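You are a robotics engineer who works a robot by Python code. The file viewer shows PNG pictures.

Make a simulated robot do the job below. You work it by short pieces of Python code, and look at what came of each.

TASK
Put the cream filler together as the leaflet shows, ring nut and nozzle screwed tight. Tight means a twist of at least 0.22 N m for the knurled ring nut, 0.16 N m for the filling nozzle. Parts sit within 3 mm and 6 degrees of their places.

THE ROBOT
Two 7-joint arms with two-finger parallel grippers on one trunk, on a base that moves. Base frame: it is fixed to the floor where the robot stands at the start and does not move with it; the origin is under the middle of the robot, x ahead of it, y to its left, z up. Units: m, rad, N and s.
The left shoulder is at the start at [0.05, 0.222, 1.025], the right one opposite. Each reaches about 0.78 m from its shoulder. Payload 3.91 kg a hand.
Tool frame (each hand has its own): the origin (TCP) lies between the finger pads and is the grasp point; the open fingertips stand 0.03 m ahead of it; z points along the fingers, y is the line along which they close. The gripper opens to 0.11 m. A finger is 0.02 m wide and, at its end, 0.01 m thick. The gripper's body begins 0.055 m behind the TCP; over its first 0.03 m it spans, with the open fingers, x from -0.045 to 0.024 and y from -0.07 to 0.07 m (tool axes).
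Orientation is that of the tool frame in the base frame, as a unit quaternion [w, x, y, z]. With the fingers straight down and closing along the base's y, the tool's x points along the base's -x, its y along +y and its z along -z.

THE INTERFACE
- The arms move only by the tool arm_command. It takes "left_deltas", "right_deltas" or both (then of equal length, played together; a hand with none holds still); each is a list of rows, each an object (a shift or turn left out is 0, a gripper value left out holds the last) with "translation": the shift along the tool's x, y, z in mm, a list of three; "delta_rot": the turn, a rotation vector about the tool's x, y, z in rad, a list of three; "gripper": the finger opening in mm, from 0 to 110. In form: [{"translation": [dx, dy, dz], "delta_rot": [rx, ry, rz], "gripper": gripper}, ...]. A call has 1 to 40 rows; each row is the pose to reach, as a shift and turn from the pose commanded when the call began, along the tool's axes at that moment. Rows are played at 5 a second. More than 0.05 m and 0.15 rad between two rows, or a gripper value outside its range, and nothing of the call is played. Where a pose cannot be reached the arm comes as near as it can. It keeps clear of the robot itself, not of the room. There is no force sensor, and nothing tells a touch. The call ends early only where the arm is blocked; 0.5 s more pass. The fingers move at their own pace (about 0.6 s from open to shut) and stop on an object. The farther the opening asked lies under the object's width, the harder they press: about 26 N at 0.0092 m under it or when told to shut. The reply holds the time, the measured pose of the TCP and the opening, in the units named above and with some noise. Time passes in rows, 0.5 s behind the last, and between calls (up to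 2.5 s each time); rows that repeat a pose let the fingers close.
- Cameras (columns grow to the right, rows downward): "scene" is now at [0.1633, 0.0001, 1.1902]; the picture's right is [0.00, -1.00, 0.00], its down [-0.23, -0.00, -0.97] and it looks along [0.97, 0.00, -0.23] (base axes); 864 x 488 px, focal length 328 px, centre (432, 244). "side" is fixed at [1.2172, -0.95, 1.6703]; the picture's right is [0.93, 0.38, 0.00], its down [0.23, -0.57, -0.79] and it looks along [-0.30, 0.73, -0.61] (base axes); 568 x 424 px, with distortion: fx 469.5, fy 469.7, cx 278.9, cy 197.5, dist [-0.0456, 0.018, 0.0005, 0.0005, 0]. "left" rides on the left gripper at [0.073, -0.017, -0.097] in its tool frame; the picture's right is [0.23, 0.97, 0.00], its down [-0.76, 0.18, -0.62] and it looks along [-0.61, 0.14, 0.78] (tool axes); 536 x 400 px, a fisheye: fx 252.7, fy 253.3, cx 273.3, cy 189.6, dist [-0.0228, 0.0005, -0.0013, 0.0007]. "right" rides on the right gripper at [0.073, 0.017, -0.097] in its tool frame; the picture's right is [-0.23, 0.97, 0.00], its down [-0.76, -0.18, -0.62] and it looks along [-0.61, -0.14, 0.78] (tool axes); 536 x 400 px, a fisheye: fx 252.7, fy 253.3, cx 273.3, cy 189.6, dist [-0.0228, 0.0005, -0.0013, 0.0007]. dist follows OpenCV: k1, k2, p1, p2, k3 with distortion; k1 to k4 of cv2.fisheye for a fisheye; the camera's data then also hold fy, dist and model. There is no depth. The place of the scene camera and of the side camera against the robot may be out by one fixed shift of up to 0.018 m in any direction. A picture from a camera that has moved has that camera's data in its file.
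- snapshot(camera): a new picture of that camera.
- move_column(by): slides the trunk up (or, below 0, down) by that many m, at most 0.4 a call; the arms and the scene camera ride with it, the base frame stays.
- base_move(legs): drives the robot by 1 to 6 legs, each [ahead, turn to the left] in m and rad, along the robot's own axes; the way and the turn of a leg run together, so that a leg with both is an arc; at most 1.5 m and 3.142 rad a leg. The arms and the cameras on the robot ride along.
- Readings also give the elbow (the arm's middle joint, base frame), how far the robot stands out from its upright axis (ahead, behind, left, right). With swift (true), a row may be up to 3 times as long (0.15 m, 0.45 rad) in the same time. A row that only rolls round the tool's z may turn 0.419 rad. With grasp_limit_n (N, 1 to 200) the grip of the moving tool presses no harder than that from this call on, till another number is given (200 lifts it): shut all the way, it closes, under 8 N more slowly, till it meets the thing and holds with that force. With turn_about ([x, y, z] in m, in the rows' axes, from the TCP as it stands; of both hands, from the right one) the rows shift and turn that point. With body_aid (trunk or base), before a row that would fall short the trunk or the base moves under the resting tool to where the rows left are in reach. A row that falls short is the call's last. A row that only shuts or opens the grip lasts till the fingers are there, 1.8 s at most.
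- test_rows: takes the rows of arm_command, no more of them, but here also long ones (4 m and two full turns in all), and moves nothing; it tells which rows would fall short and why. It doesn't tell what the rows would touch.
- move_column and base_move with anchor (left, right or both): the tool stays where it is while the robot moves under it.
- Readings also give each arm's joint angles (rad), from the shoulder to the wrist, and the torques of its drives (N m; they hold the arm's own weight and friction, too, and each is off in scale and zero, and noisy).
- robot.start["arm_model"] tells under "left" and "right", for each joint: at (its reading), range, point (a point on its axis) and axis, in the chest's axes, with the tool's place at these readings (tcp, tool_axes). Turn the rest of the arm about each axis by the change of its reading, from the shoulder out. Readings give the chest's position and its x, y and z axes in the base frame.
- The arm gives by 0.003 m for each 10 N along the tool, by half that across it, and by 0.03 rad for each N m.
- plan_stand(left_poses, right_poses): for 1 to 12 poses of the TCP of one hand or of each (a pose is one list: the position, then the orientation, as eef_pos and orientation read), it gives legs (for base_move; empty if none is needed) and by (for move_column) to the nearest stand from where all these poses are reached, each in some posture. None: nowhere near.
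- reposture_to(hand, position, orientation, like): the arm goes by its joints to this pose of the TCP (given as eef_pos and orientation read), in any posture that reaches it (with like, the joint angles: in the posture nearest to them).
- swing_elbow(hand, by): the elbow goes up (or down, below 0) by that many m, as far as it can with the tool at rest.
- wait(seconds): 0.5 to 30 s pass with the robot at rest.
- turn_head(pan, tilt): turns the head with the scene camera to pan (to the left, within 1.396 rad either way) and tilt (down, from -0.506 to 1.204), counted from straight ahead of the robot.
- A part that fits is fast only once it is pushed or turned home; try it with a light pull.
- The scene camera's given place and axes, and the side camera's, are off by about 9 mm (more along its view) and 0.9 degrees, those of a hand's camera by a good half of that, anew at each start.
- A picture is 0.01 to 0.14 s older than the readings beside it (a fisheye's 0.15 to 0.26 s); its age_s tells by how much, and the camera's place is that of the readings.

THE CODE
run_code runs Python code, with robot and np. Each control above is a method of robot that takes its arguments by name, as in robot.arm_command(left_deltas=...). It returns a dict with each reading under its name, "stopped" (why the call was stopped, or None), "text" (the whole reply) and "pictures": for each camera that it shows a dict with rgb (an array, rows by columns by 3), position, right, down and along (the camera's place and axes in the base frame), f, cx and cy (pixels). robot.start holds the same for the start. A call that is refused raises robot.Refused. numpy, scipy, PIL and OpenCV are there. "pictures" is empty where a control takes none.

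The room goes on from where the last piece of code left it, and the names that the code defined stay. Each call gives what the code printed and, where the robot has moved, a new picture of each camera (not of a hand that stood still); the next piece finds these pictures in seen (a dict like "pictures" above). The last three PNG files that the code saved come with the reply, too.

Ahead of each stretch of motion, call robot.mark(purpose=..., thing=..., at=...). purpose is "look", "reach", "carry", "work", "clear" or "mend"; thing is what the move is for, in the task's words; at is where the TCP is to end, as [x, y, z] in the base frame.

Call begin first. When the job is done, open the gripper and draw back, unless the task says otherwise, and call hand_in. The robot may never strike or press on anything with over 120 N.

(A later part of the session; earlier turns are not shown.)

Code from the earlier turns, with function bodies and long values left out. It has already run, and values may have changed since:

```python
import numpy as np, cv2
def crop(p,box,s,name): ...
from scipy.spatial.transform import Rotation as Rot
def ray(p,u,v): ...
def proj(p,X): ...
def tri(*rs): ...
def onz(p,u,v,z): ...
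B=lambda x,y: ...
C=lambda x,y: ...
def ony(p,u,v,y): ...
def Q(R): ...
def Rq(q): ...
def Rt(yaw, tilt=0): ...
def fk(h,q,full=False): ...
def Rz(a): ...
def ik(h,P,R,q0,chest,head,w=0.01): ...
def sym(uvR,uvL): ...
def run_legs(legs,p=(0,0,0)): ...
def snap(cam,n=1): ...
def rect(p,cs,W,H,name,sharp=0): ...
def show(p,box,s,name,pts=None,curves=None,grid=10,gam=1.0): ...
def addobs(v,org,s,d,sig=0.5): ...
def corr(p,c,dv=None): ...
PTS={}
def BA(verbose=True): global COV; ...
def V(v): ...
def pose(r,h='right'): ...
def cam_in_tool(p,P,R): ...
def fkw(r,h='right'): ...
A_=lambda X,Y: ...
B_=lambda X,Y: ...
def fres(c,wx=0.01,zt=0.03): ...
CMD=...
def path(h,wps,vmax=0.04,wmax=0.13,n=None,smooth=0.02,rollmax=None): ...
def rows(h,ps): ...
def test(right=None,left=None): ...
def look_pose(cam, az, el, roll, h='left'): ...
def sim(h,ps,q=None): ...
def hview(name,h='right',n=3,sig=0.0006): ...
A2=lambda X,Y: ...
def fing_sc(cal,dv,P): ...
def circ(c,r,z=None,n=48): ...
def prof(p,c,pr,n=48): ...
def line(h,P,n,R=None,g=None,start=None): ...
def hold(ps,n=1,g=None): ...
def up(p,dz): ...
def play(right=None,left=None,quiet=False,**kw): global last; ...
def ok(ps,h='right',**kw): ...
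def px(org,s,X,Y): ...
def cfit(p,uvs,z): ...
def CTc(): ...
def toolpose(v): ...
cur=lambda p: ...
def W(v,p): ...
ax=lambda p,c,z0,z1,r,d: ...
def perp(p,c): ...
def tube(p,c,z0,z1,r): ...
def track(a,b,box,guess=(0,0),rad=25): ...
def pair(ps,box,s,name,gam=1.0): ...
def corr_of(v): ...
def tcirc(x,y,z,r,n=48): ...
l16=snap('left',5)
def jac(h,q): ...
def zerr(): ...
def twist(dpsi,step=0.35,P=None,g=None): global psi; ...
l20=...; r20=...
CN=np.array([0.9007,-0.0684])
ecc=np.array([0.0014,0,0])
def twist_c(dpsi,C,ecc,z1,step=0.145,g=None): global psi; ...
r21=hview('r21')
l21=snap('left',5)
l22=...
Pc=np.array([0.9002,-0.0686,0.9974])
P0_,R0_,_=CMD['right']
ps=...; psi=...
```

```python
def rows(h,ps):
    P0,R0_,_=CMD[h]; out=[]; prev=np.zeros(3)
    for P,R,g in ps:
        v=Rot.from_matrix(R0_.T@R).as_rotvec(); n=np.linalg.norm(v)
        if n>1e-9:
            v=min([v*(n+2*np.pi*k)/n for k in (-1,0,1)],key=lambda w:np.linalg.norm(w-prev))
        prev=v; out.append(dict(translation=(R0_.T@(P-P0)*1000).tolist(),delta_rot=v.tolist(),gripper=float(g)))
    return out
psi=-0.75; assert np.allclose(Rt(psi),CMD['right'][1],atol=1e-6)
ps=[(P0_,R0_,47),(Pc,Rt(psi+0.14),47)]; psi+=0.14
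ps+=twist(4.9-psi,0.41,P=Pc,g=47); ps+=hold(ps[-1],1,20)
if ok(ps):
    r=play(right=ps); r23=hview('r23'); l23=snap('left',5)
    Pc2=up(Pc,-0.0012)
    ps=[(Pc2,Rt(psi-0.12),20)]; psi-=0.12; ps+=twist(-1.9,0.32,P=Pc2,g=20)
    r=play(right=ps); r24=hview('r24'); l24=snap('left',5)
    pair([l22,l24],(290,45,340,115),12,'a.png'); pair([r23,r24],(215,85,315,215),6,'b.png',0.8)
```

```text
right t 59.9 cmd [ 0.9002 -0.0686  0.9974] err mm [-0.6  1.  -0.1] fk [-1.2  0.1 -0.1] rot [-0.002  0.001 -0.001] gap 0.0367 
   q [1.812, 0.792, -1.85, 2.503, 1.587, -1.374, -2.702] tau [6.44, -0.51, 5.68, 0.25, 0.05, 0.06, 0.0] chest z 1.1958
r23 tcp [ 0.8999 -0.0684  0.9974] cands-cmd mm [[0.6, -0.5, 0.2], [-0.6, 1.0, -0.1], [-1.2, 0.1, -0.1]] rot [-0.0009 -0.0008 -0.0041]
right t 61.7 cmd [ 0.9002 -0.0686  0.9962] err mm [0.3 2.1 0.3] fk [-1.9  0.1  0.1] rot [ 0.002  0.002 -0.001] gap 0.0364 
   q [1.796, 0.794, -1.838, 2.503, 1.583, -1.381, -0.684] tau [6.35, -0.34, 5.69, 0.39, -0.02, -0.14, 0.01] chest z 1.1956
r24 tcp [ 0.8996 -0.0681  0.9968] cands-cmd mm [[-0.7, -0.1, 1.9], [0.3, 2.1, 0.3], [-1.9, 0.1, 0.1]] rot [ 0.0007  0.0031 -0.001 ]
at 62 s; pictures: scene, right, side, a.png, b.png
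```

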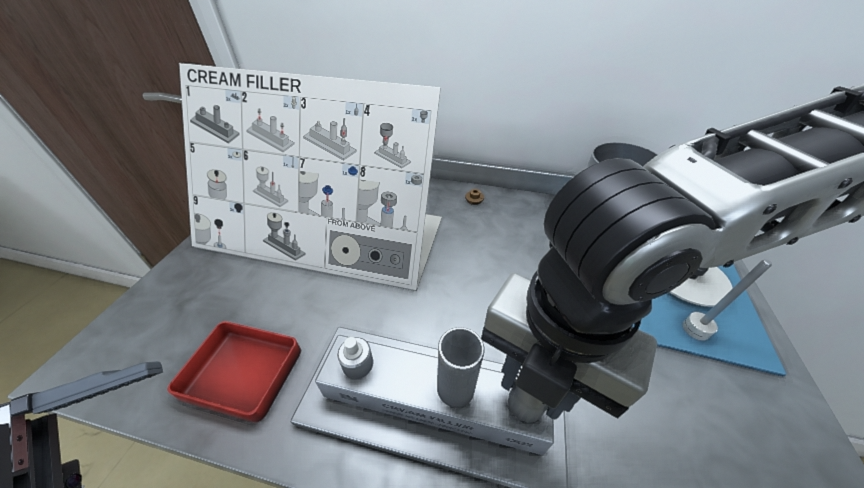

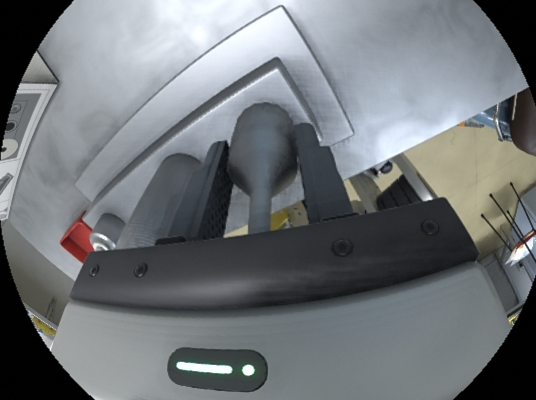

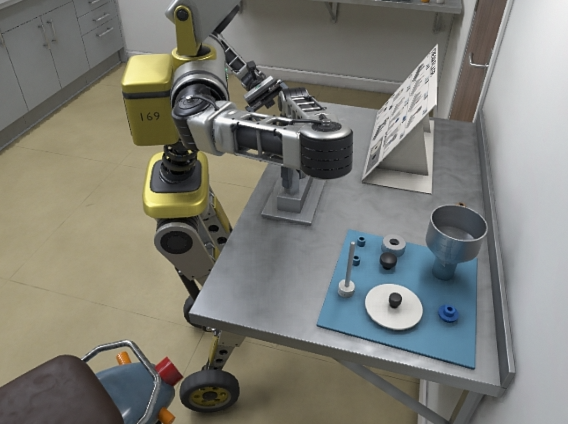

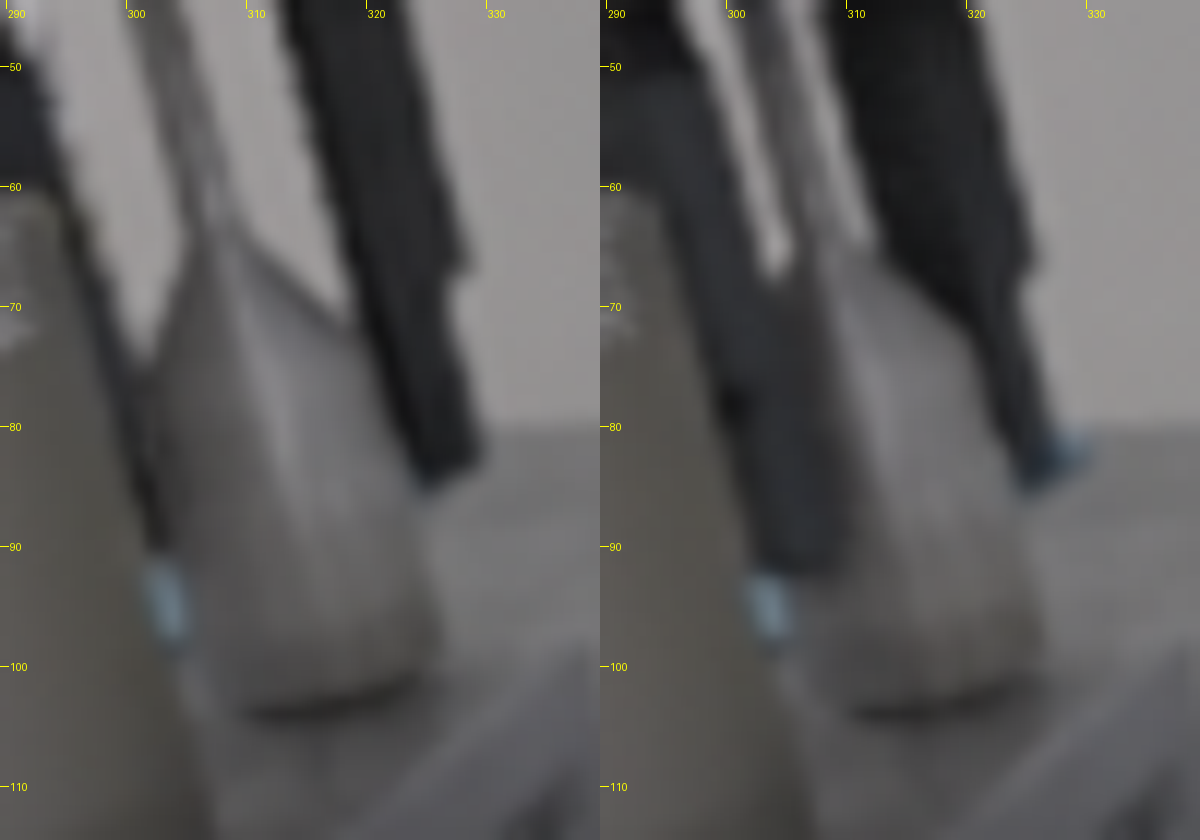

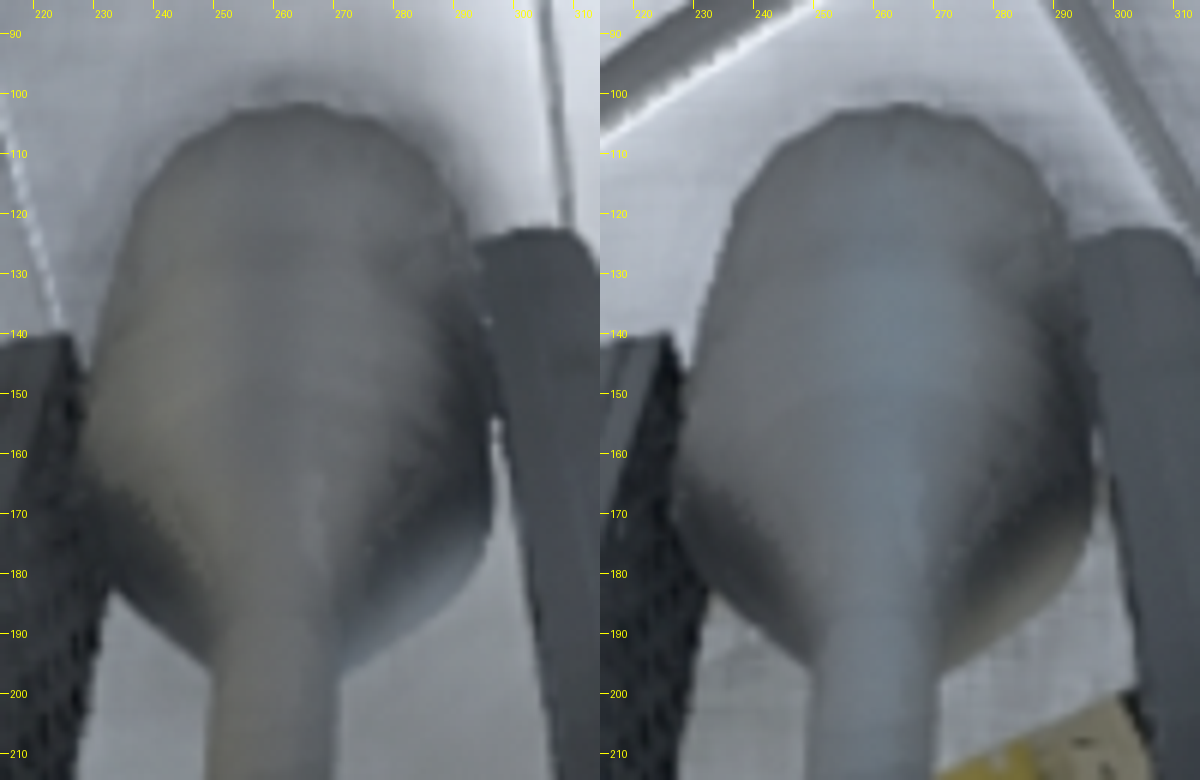

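```python
def screw(total,chunk,pitch,tstop,step=0.3):
    global psi
    done=0
    while done<total-1e-6:
        d=min(chunk,total-done); P=up(CMD['right'][0],-pitch*d/2/np.pi); g=CMD['right'][2]
        d0=min(0.14,d); ps=[(P,Rt(psi-d0),g)]; psi-=d0
        if d>d0: ps+=twist(-(d-d0),step,P=P,g=g)
        r=play(right=ps,quiet=True); done+=d
        t=r['right_joint torques']; er=Rot.from_matrix(pose(r)[1]@CMD['right'][1].T).as_rotvec()
        print('psi %.2f q7 %.2f'%(psi,r['right_joint angles'][6]),'tau',t,'zerr',zerr(),'rot',er.round(3),'gap',r['right_finger_gap'])
        if abs(t[6])>tstop or r['stopped']: break
screw(psi+0.72,1.2,0.003,0.13)
r25=hview('r25'); l25=snap('left',5)
pair([l24,l25],(290,45,340,115),12,'a.png'); pair([r24,r25],(215,85,315,215),6,'b.png',0.8)
```

```text
psi 1.68 q7 0.52 tau [6.05, 0.55, 4.21, 0.47, -0.06, -0.52, -0.01] zerr 0.8 rot [ 0.003  0.    -0.   ] gap 0.0364
psi 0.48 q7 1.72 tau [5.98, 0.26, 4.97, 0.37, -0.01, 0.15, 0.0] zerr 0.9 rot [ 0.    -0.002 -0.002] gap 0.0364
psi -0.72 q7 2.92 tau [6.07, 0.13, 4.9, 0.35, -0.09, 0.09, 0.01] zerr 1.3 rot [-0.003 -0.001  0.001] gap 0.0364
r25 tcp [ 0.9001 -0.0683  0.9958] cands-cmd mm [[0.3, 0.3, 2.8], [-0.4, 0.3, 1.0], [-0.4, 0.8, 1.6]] rot [-0.0024 -0.0034  0.0003]
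at 66 s; pictures: scene, right, side, a.png, b.png
```

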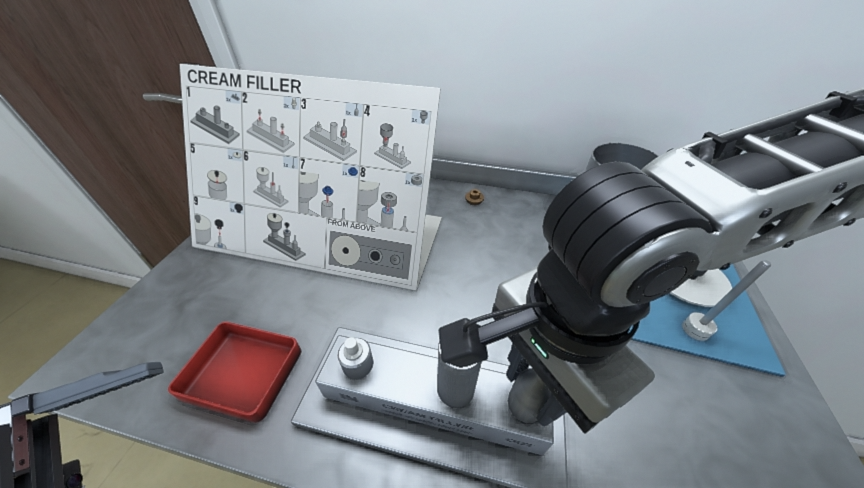

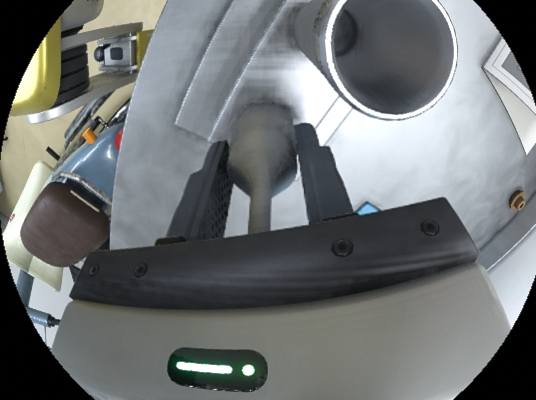

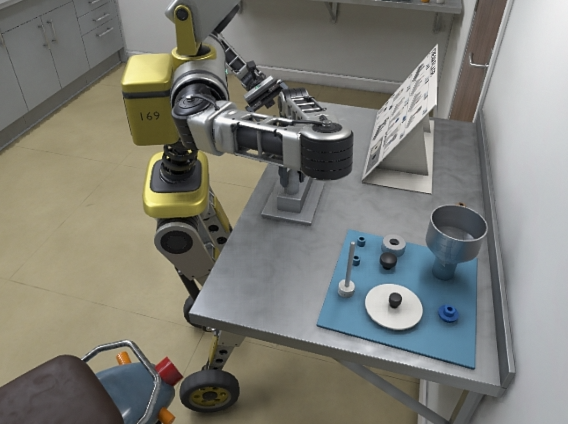

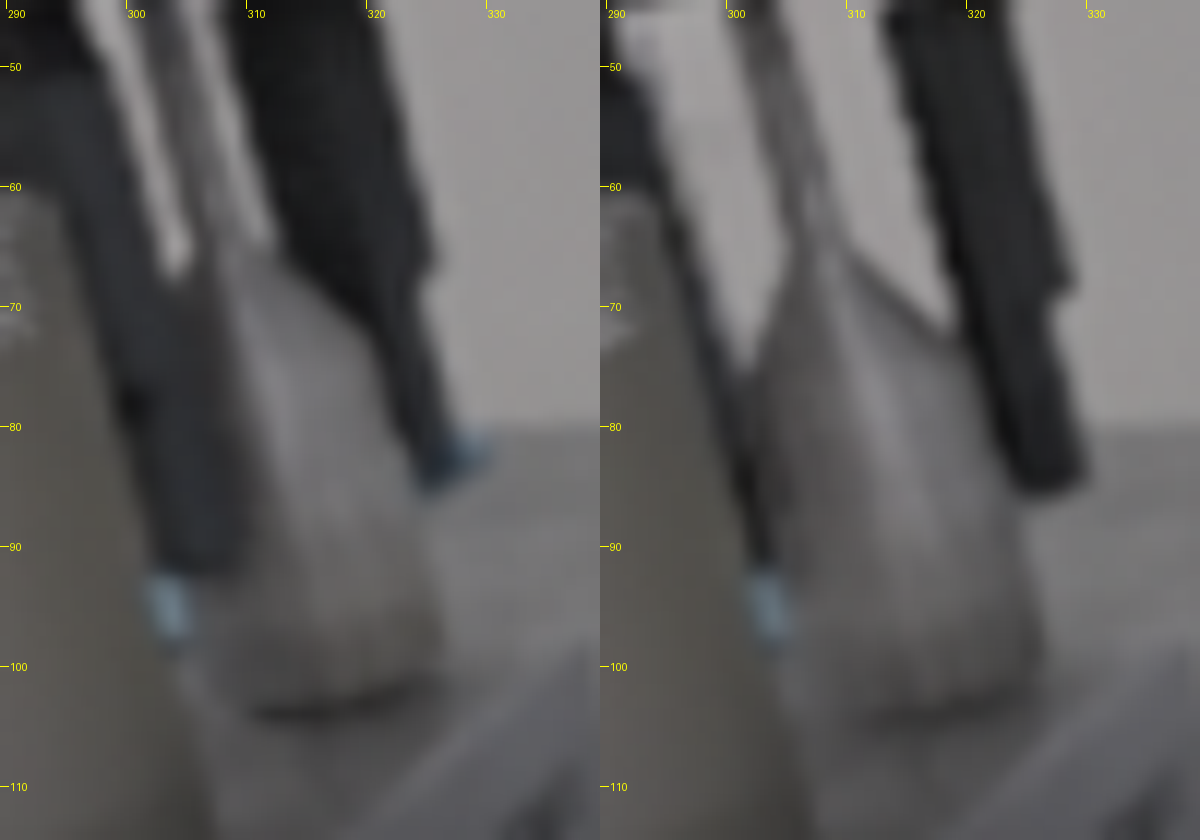

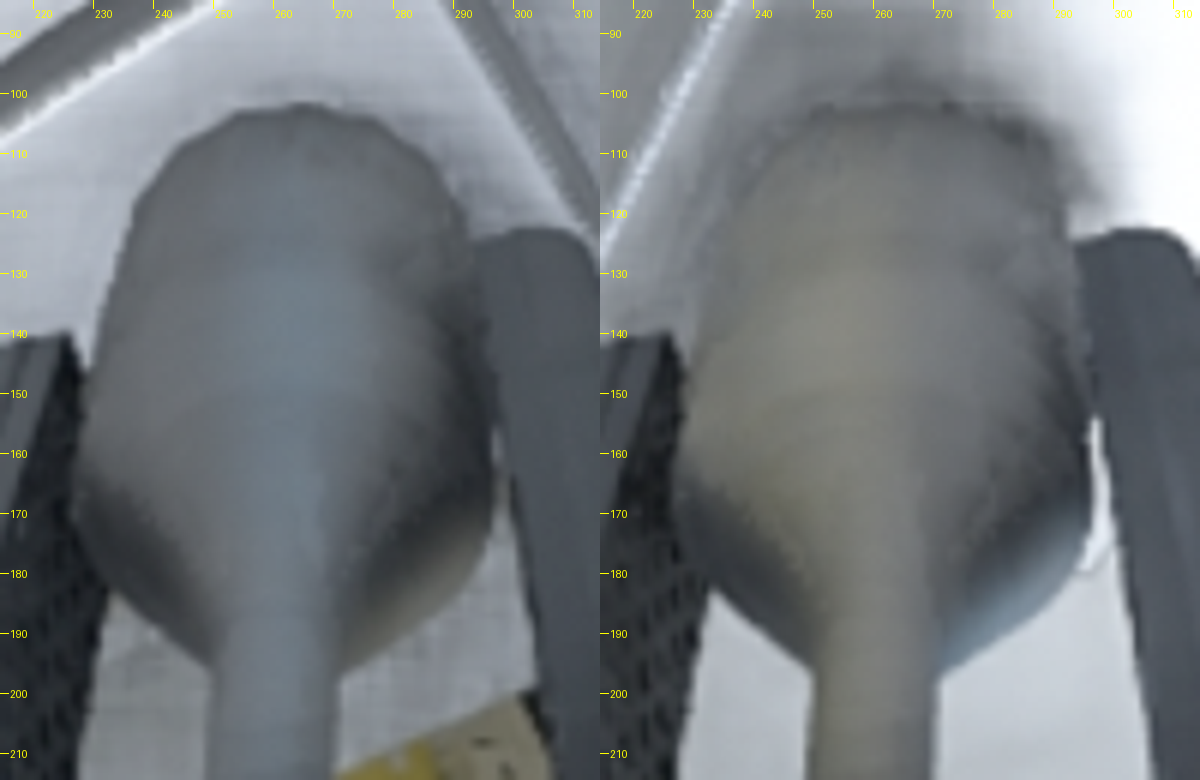

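```python
def regrip(Pc,psi1,gopen,gclose,**kw):
    global psi
    P0_,R0_,_=CMD['right']
    ps=[(P0_,R0_,gopen),(Pc,Rt(psi+0.14),gopen)]; psi+=0.14
    ps+=twist(psi1-psi,0.41,P=Pc,g=gopen); ps+=hold(ps[-1],1,gclose)
    assert ok(ps)
    return play(right=ps,**kw)
r=regrip(np.array([0.9002,-0.0686,0.9960]),4.9,47,20); r26=hview('r26')
screw(psi+0.72,0.9,0.0025,0.10)
r27=hview('r27'); l27=snap('left',5)
pair([l25,l27],(290,45,340,115),12,'a.png'); pair([r26,r27],(215,85,315,215),6,'b.png',0.8)
```

```text
right t 70.8 cmd [ 0.9002 -0.0686  0.996 ] err mm [-0.6  0.3 -0.3] fk [-1.5  0.9  0.8] rot [-0.001 -0.002  0.002] gap 0.0376 
   q [1.792, 0.792, -1.84, 2.501, 1.578, -1.384, -2.705] tau [6.97, -0.4, 5.49, 0.19, -0.01, -0.02, -0.06] chest z 1.1973
r26 tcp [ 0.8997 -0.0686  0.9965] cands-cmd mm [[0.1, -1.1, 1.4], [-0.6, 0.3, -0.3], [-1.5, 0.9, 0.8]] rot [-0.0039 -0.0019  0.0019]
psi 4.00 q7 -1.81 tau [6.72, -0.75, 5.95, -0.1, 0.02, -0.07, 0.0] zerr -0.2 rot [-0.003  0.001  0.002] gap 0.0376
psi 3.10 q7 -0.91 tau [6.52, 0.36, 5.77, 0.29, 0.03, -0.06, -0.03] zerr 0.1 rot [ 0.     0.004 -0.   ] gap 0.0376
psi 2.20 q7 -0.00 tau [6.51, 0.49, 5.77, 0.34, -0.04, -0.1, -0.01] zerr 0.6 rot [0.003 0.001 0.001] gap 0.0376
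psi 1.30 q7 0.90 tau [6.22, -0.47, 5.57, 0.95, 0.39, 0.15, -0.02] zerr -0.1 rot [ 0.003 -0.    -0.   ] gap 0.0376
psi 0.40 q7 1.80 tau [6.37, 0.14, 5.3, 0.25, 0.12, 0.04, 0.0] zerr -0.1 rot [ 0.    -0.002 -0.003] gap 0.0376
psi -0.50 q7 2.70 tau [6.11, 0.19, 5.12, 0.25, -0.08, 0.21, -0.01] zerr 1.0 rot [-0.001 -0.004 -0.004] gap 0.0376
psi -0.72 q7 2.92 tau [6.28, 0.0, 4.37, 0.4, 0.07, 0.22, 0.01] zerr 0.9 rot [-0.003 -0.003 -0.006] gap 0.0376
r27 tcp [ 0.9    -0.0683  0.9944] cands-cmd mm [[0.6, -0.3, 0.6], [-0.5, 0.1, 1.5], [-0.9, 1.3, 0.2]] rot [-0.0032 -0.0015 -0.0047]
at 78 s; pictures: scene, side, a.png, b.png
```

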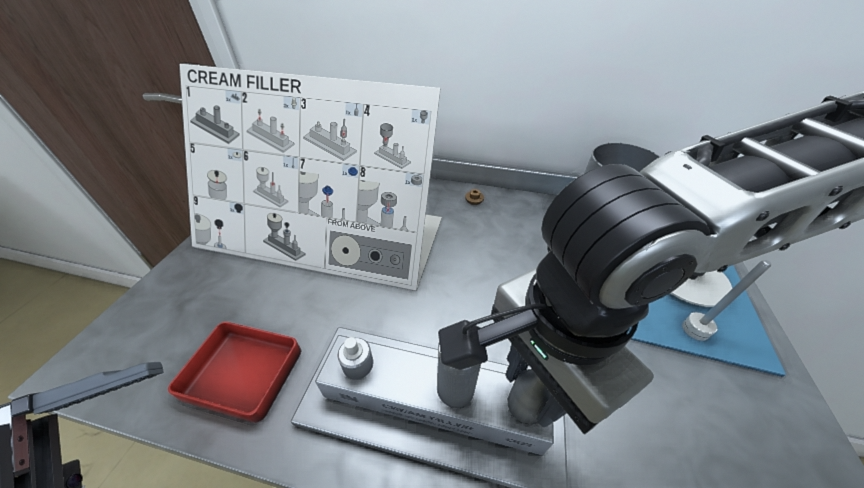

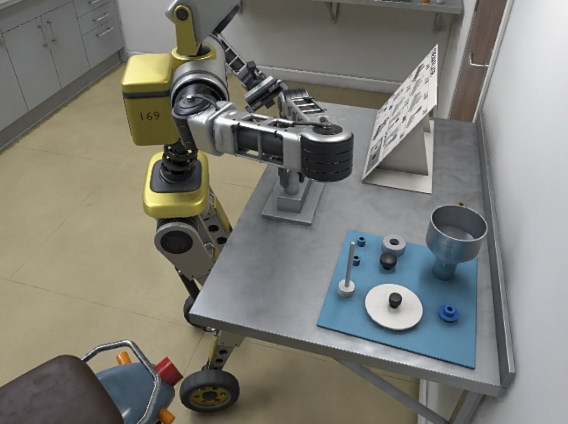

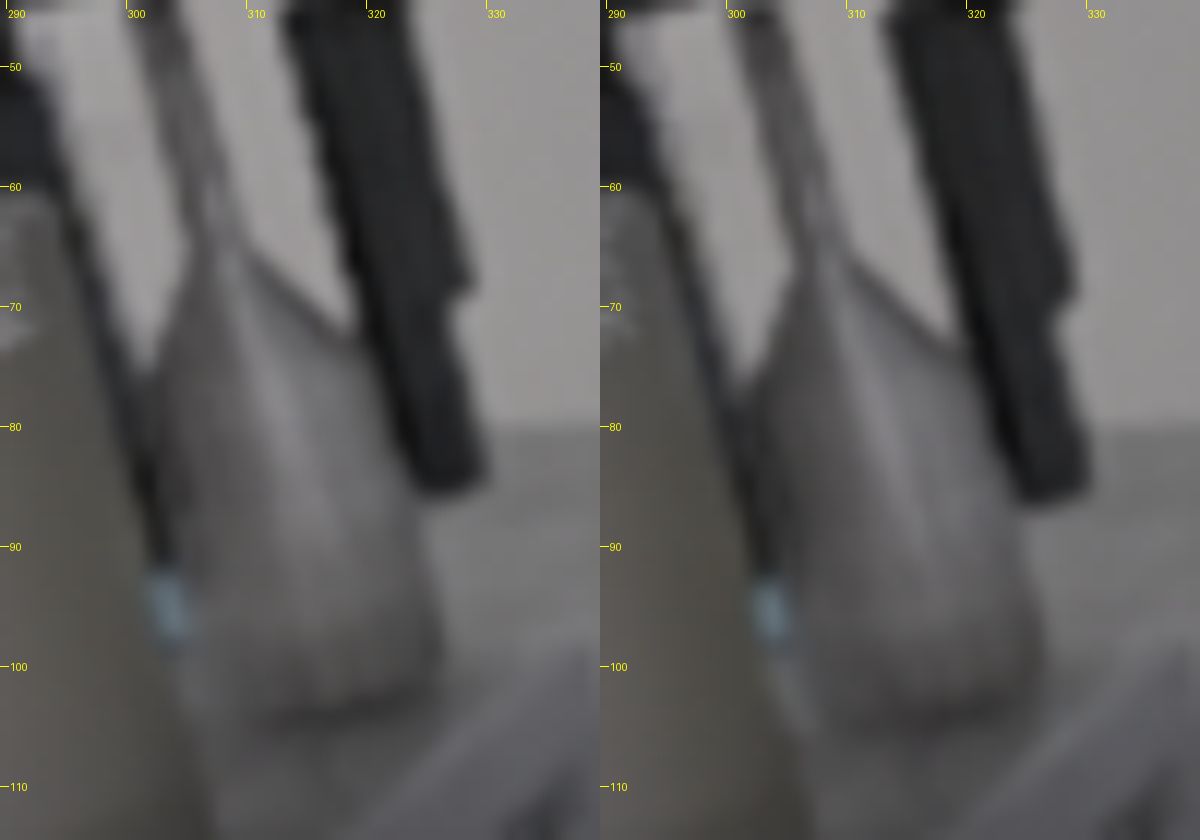

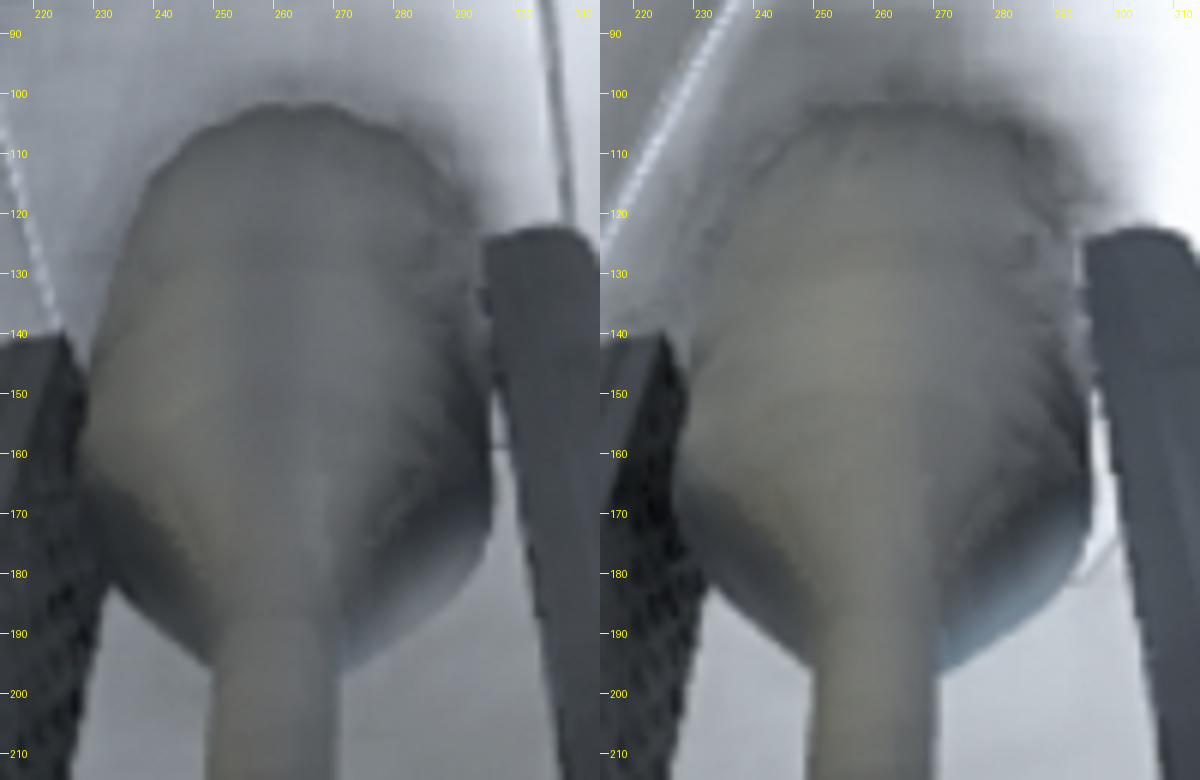

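```python
for nm,l in (('l20',l20),('l22',l22),('l25',l25),('l27',l27)):
    a=track(l22,l,(302,56,317,75),(0,0),8); b=track(l22,l,(225,130,262,168),(0,0),5); c=track(l22,l,(320,75,420,125),(0,0),5); print(nm,a,b[0],c[0])
nzc=np.r_[PTS['OUT'][:2],0]
show(W('l2',l27),(292,55,335,112),16,'a.png',curves=[proj(V('l2'),circ(nzc,r_,z)) for r_,z in [(.018,.9373),(.0175,.9373+.044),(.0045,.9373+.066)]])
show(W('l2',l16),(292,35,335,112),13,'b.png',curves=[proj(V('l2'),circ(nzc,r_,z)) for r_,z in [(.018,.957),(.0175,.957+.044),(.0045,.957+.066),(.0135,.9373)]])
```

```text
l20 (array([-0.4004,  0.3038]), 0.8945894837379456) [ 0.0863 -0.0202] [0.0238 0.0588]
l22 (array([-0.0356, -0.0113]), 1.0) [-0.0051 -0.0005] [ 0.0025 -0.0158]
l25 (array([0.1918, 0.6937]), 0.9778952598571777) [ 0.0264 -0.0116] [0.0151 0.2347]
l27 (array([0.6178, 2.3008]), 0.9557307362556458) [ 0.0015 -0.086 ] [0.0599 0.276 ]
at 78 s; pictures: a.png, b.png
```

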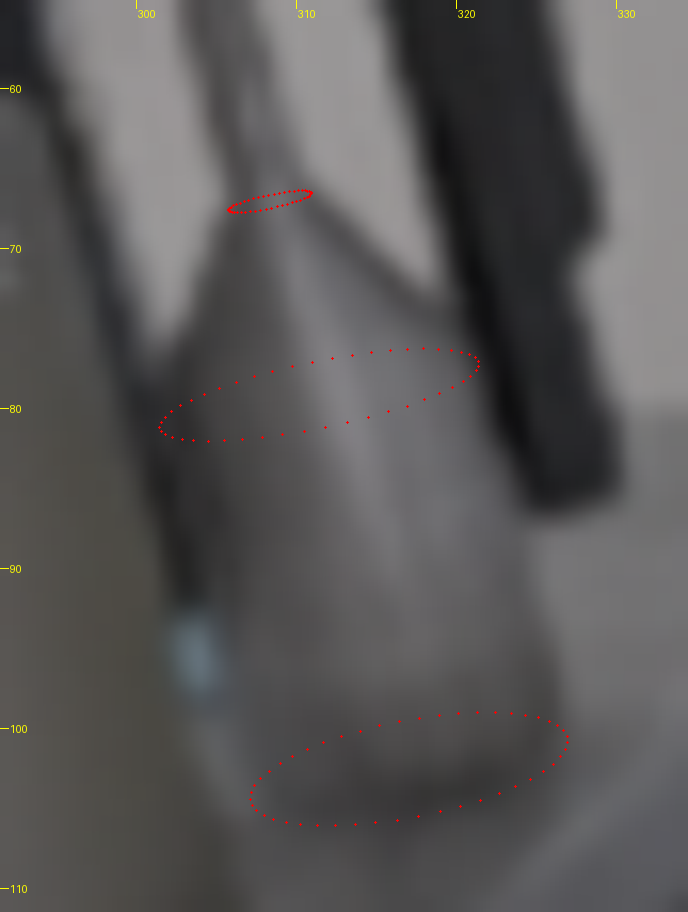

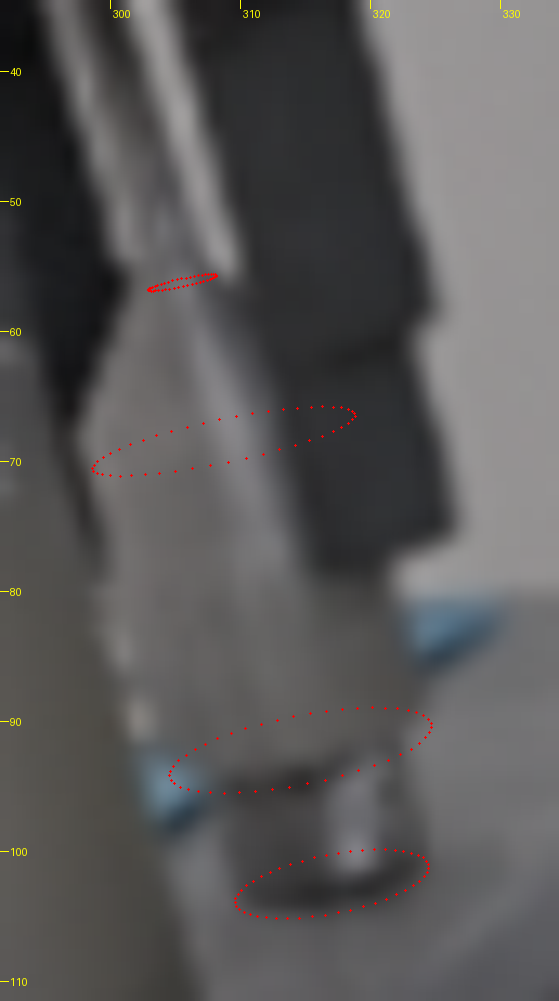

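```python
r=regrip(np.array([0.9002,-0.0686,0.9950]),4.9,47,20); r28=hview('r28')
screw(psi+0.72,0.9,0.002,0.10)
r29=hview('r29'); l29=snap('left',5)
print(track(l27,l29,(302,56,317,75),(0,0),8))
pair([l27,l29],(290,45,340,115),12,'a.png'); pair([r28,r29],(215,85,315,215),6,'b.png',0.8)
```

```text
right t 83.4 cmd [ 0.9002 -0.0686  0.995 ] err mm [-0.6  0.2  0.7] fk [-0.7  1.3 -0.7] rot [-0.002  0.001 -0.001] gap 0.0377 
   q [1.787, 0.792, -1.843, 2.501, 1.569, -1.382, -2.704] tau [7.06, -0.19, 5.49, 0.51, -0.01, 0.03, -0.07] chest z 1.1965
r28 tcp [ 0.9    -0.0684  0.9949] cands-cmd mm [[0.7, -0.7, -0.3], [-0.6, 0.2, 0.7], [-0.7, 1.3, -0.7]] rot [-0.002  -0.0015  0.0006]
psi 4.00 q7 -1.80 tau [6.62, 0.23, 5.59, 0.33, -0.04, -0.01, 0.0] zerr 0.5 rot [-0.003  0.001 -0.004] gap 0.0377
psi 3.10 q7 -0.91 tau [7.09, -0.58, 5.95, 0.37, 0.01, -0.01, 0.02] zerr -0.6 rot [0.    0.002 0.002] gap 0.0377
psi 2.20 q7 -0.01 tau [6.48, 0.7, 5.45, 0.24, 0.05, 0.02, 0.13] zerr 0.2 rot [ 0.002 -0.001  0.004] gap 0.0377
r29 tcp [ 0.9002 -0.0688  0.9942] cands-cmd mm [[0.3, -1.2, 0.1], [-0.5, 0.0, 1.0], [0.1, 0.3, -0.6]] rot [-0.0014  0.0005  0.0046]
(array([0.0985, 0.2742]), 0.9314938187599182)
at 87 s; pictures: scene, right, side, a.png, b.png
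```

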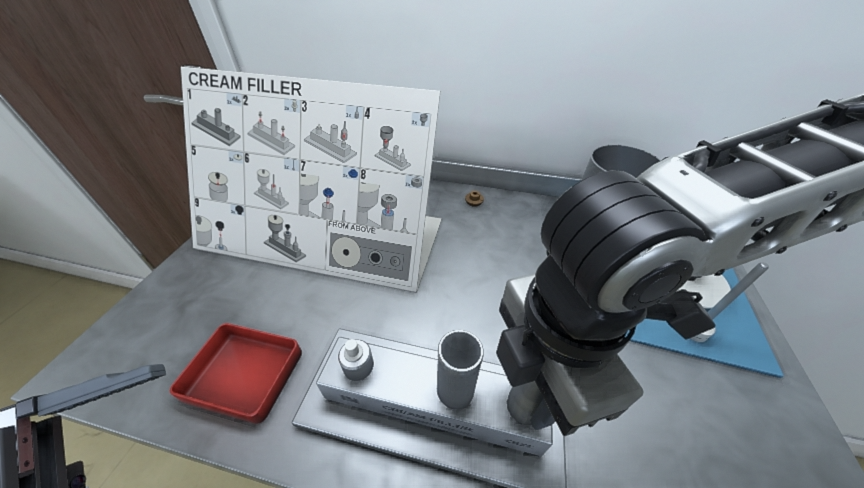

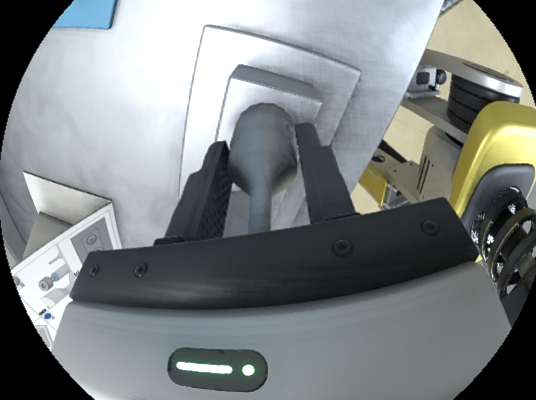

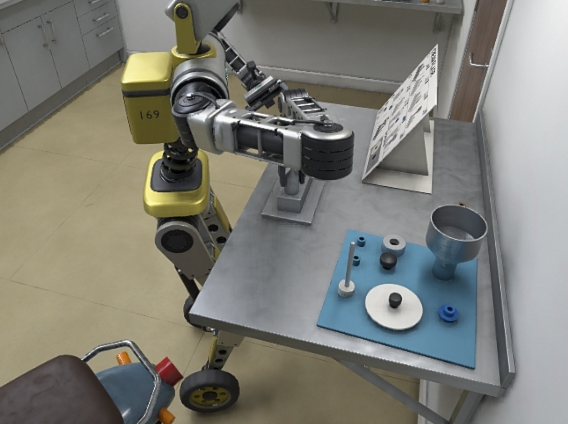

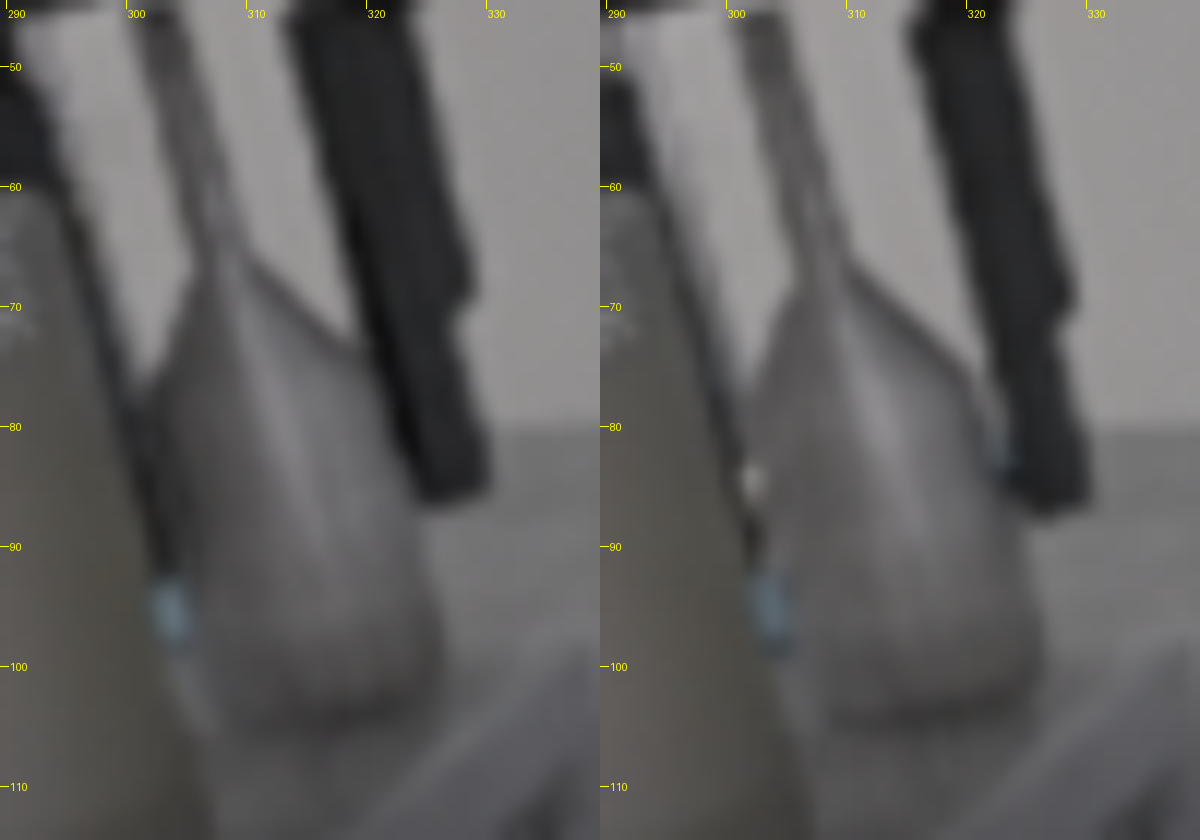

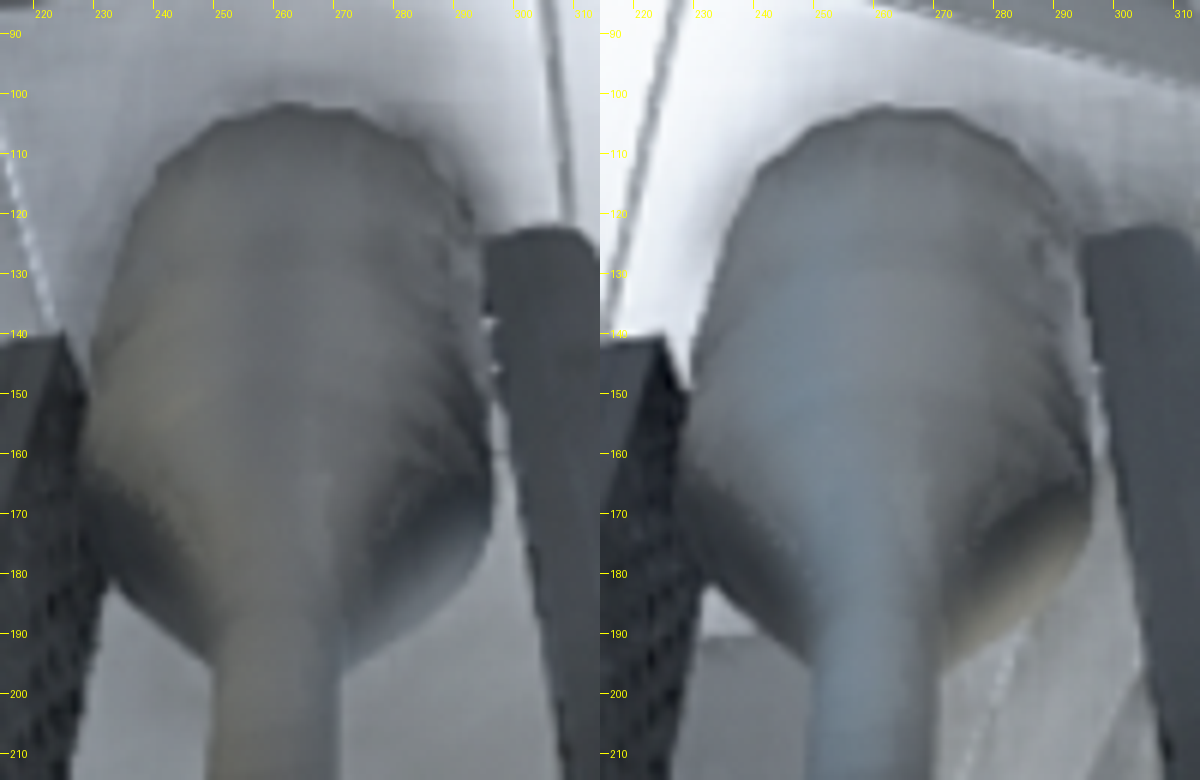

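```python
screw(1.0,0.25,0.001,0.30)
r30=hview('r30')
pair([r29,r30],(215,85,315,215),6,'b.png',0.8)
```

```text
psi 1.95 q7 0.25 tau [6.37, 0.45, 5.62, 0.25, 0.04, -0.08, 0.07] zerr 0.4 rot [-0.002  0.001  0.001] gap 0.0368
psi 1.70 q7 0.50 tau [6.49, 0.32, 5.69, 0.16, 0.28, -0.06, 0.17] zerr 0.3 rot [0.    0.    0.001] gap 0.038
psi 1.45 q7 0.75 tau [6.61, 0.5, 5.78, 0.6, -0.05, 0.07, 0.06] zerr 0.3 rot [ 0.     0.    -0.002] gap 0.0375
psi 1.20 q7 0.99 tau [6.41, -0.18, 5.6, 0.31, -0.02, 0.13, 0.2] zerr 0.3 rot [0.    0.    0.013] gap 0.0374
r30 tcp [ 0.9002 -0.0686  0.9944] cands-cmd mm [[0.4, -0.3, 1.0], [-0.7, 0.0, 1.1], [0.2, 0.3, -0.6]] rot [ 0.0016 -0.0011  0.0113]
at 90 s; pictures: scene, right, side, b.png
```

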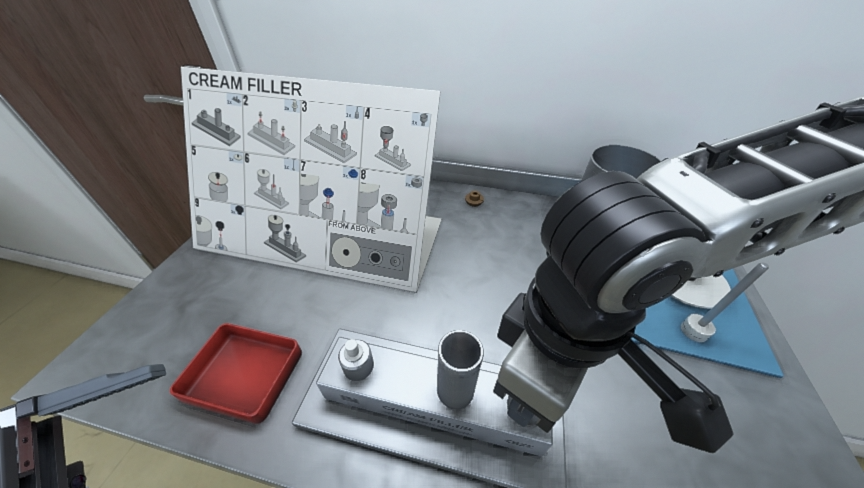

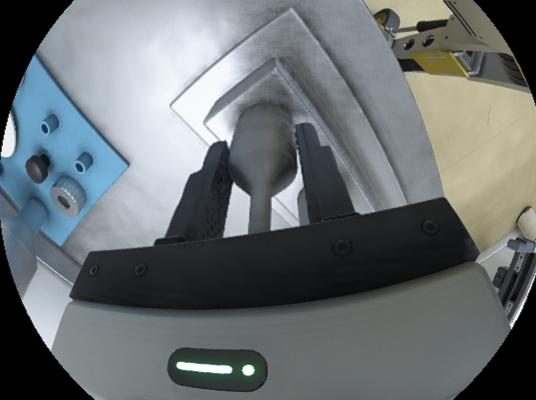

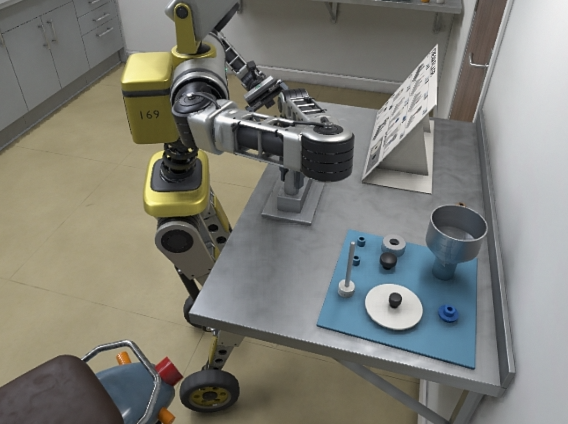

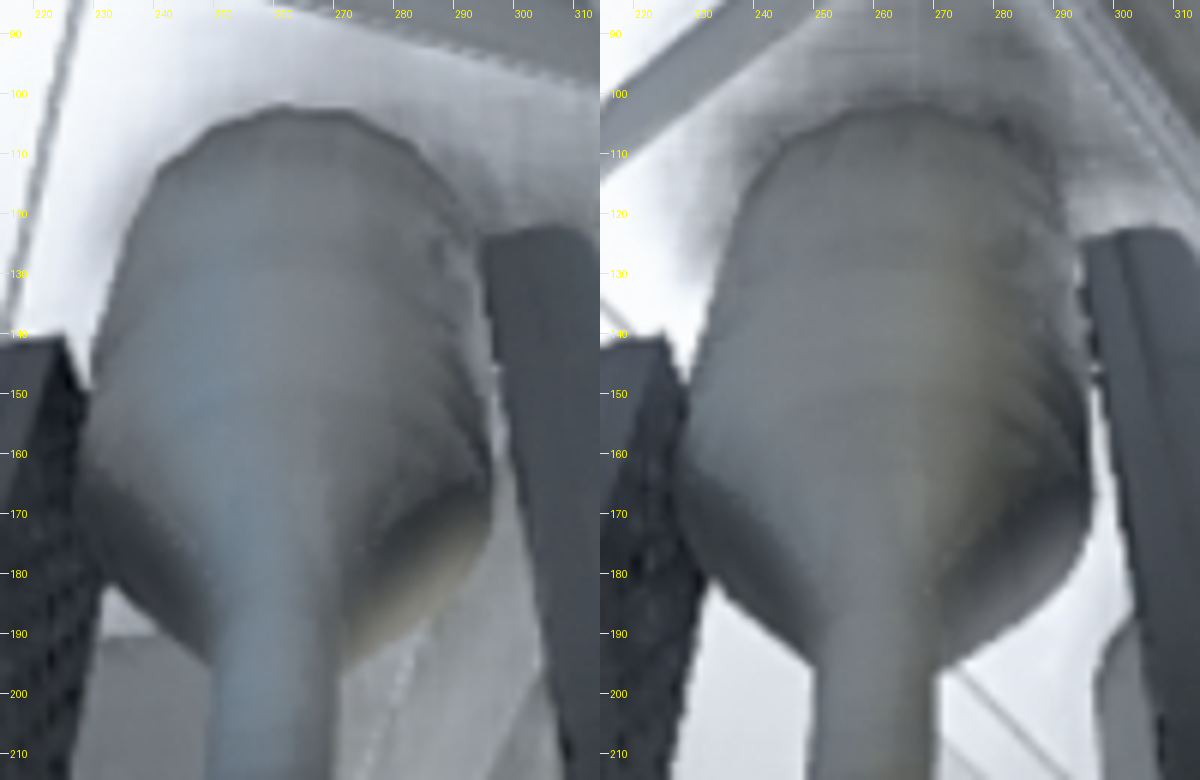

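```python
r=play(right=hold(CMD['right'],1,10),grasp_limit_n=200)
screw(0.6,0.1,0.0,0.34)
r31=hview('r31')
pair([r30,r31],(215,85,315,215),6,'b.png',0.8)
```

```text
right t 90.7 cmd [ 0.9002 -0.0686  0.994 ] err mm [-0.6  0.   1.1] fk [ 0.2  0.3 -0.6] rot [0.    0.    0.013] gap 0.0372 
   q [1.749, 0.798, -1.829, 2.501, 1.541, -1.395, 0.99] tau [6.89, 0.2, 5.39, 0.31, 0.11, 0.14, 0.17] chest z 1.2004
psi 1.10 q7 1.09 tau [6.57, -0.31, 5.21, -0.11, -0.01, 0.07, 0.27] zerr 0.5 rot [0.    0.    0.013] gap 0.0374
psi 1.00 q7 1.19 tau [6.42, -0.24, 5.5, 0.24, 0.08, -0.02, 0.19] zerr 0.6 rot [0.    0.    0.004] gap 0.0377
psi 0.90 q7 1.30 tau [6.47, 0.02, 5.71, 0.13, -0.06, 0.02, 0.08] zerr 0.4 rot [ 0.  0. -0.] gap 0.0372
psi 0.80 q7 1.38 tau [6.44, 0.61, 5.51, 0.25, 0.21, 0.15, 0.4] zerr 0.4 rot [ 0.001 -0.002  0.021] gap 0.0366
r31 tcp [ 0.9001 -0.0688  0.9943] cands-cmd mm [[0.9, -1.6, 0.3], [-0.6, 0.2, 1.0], [-0.6, 0.4, -0.2]] rot [-0.0001 -0.0015  0.0192]
at 93 s; pictures: scene, right, side, b.png
```

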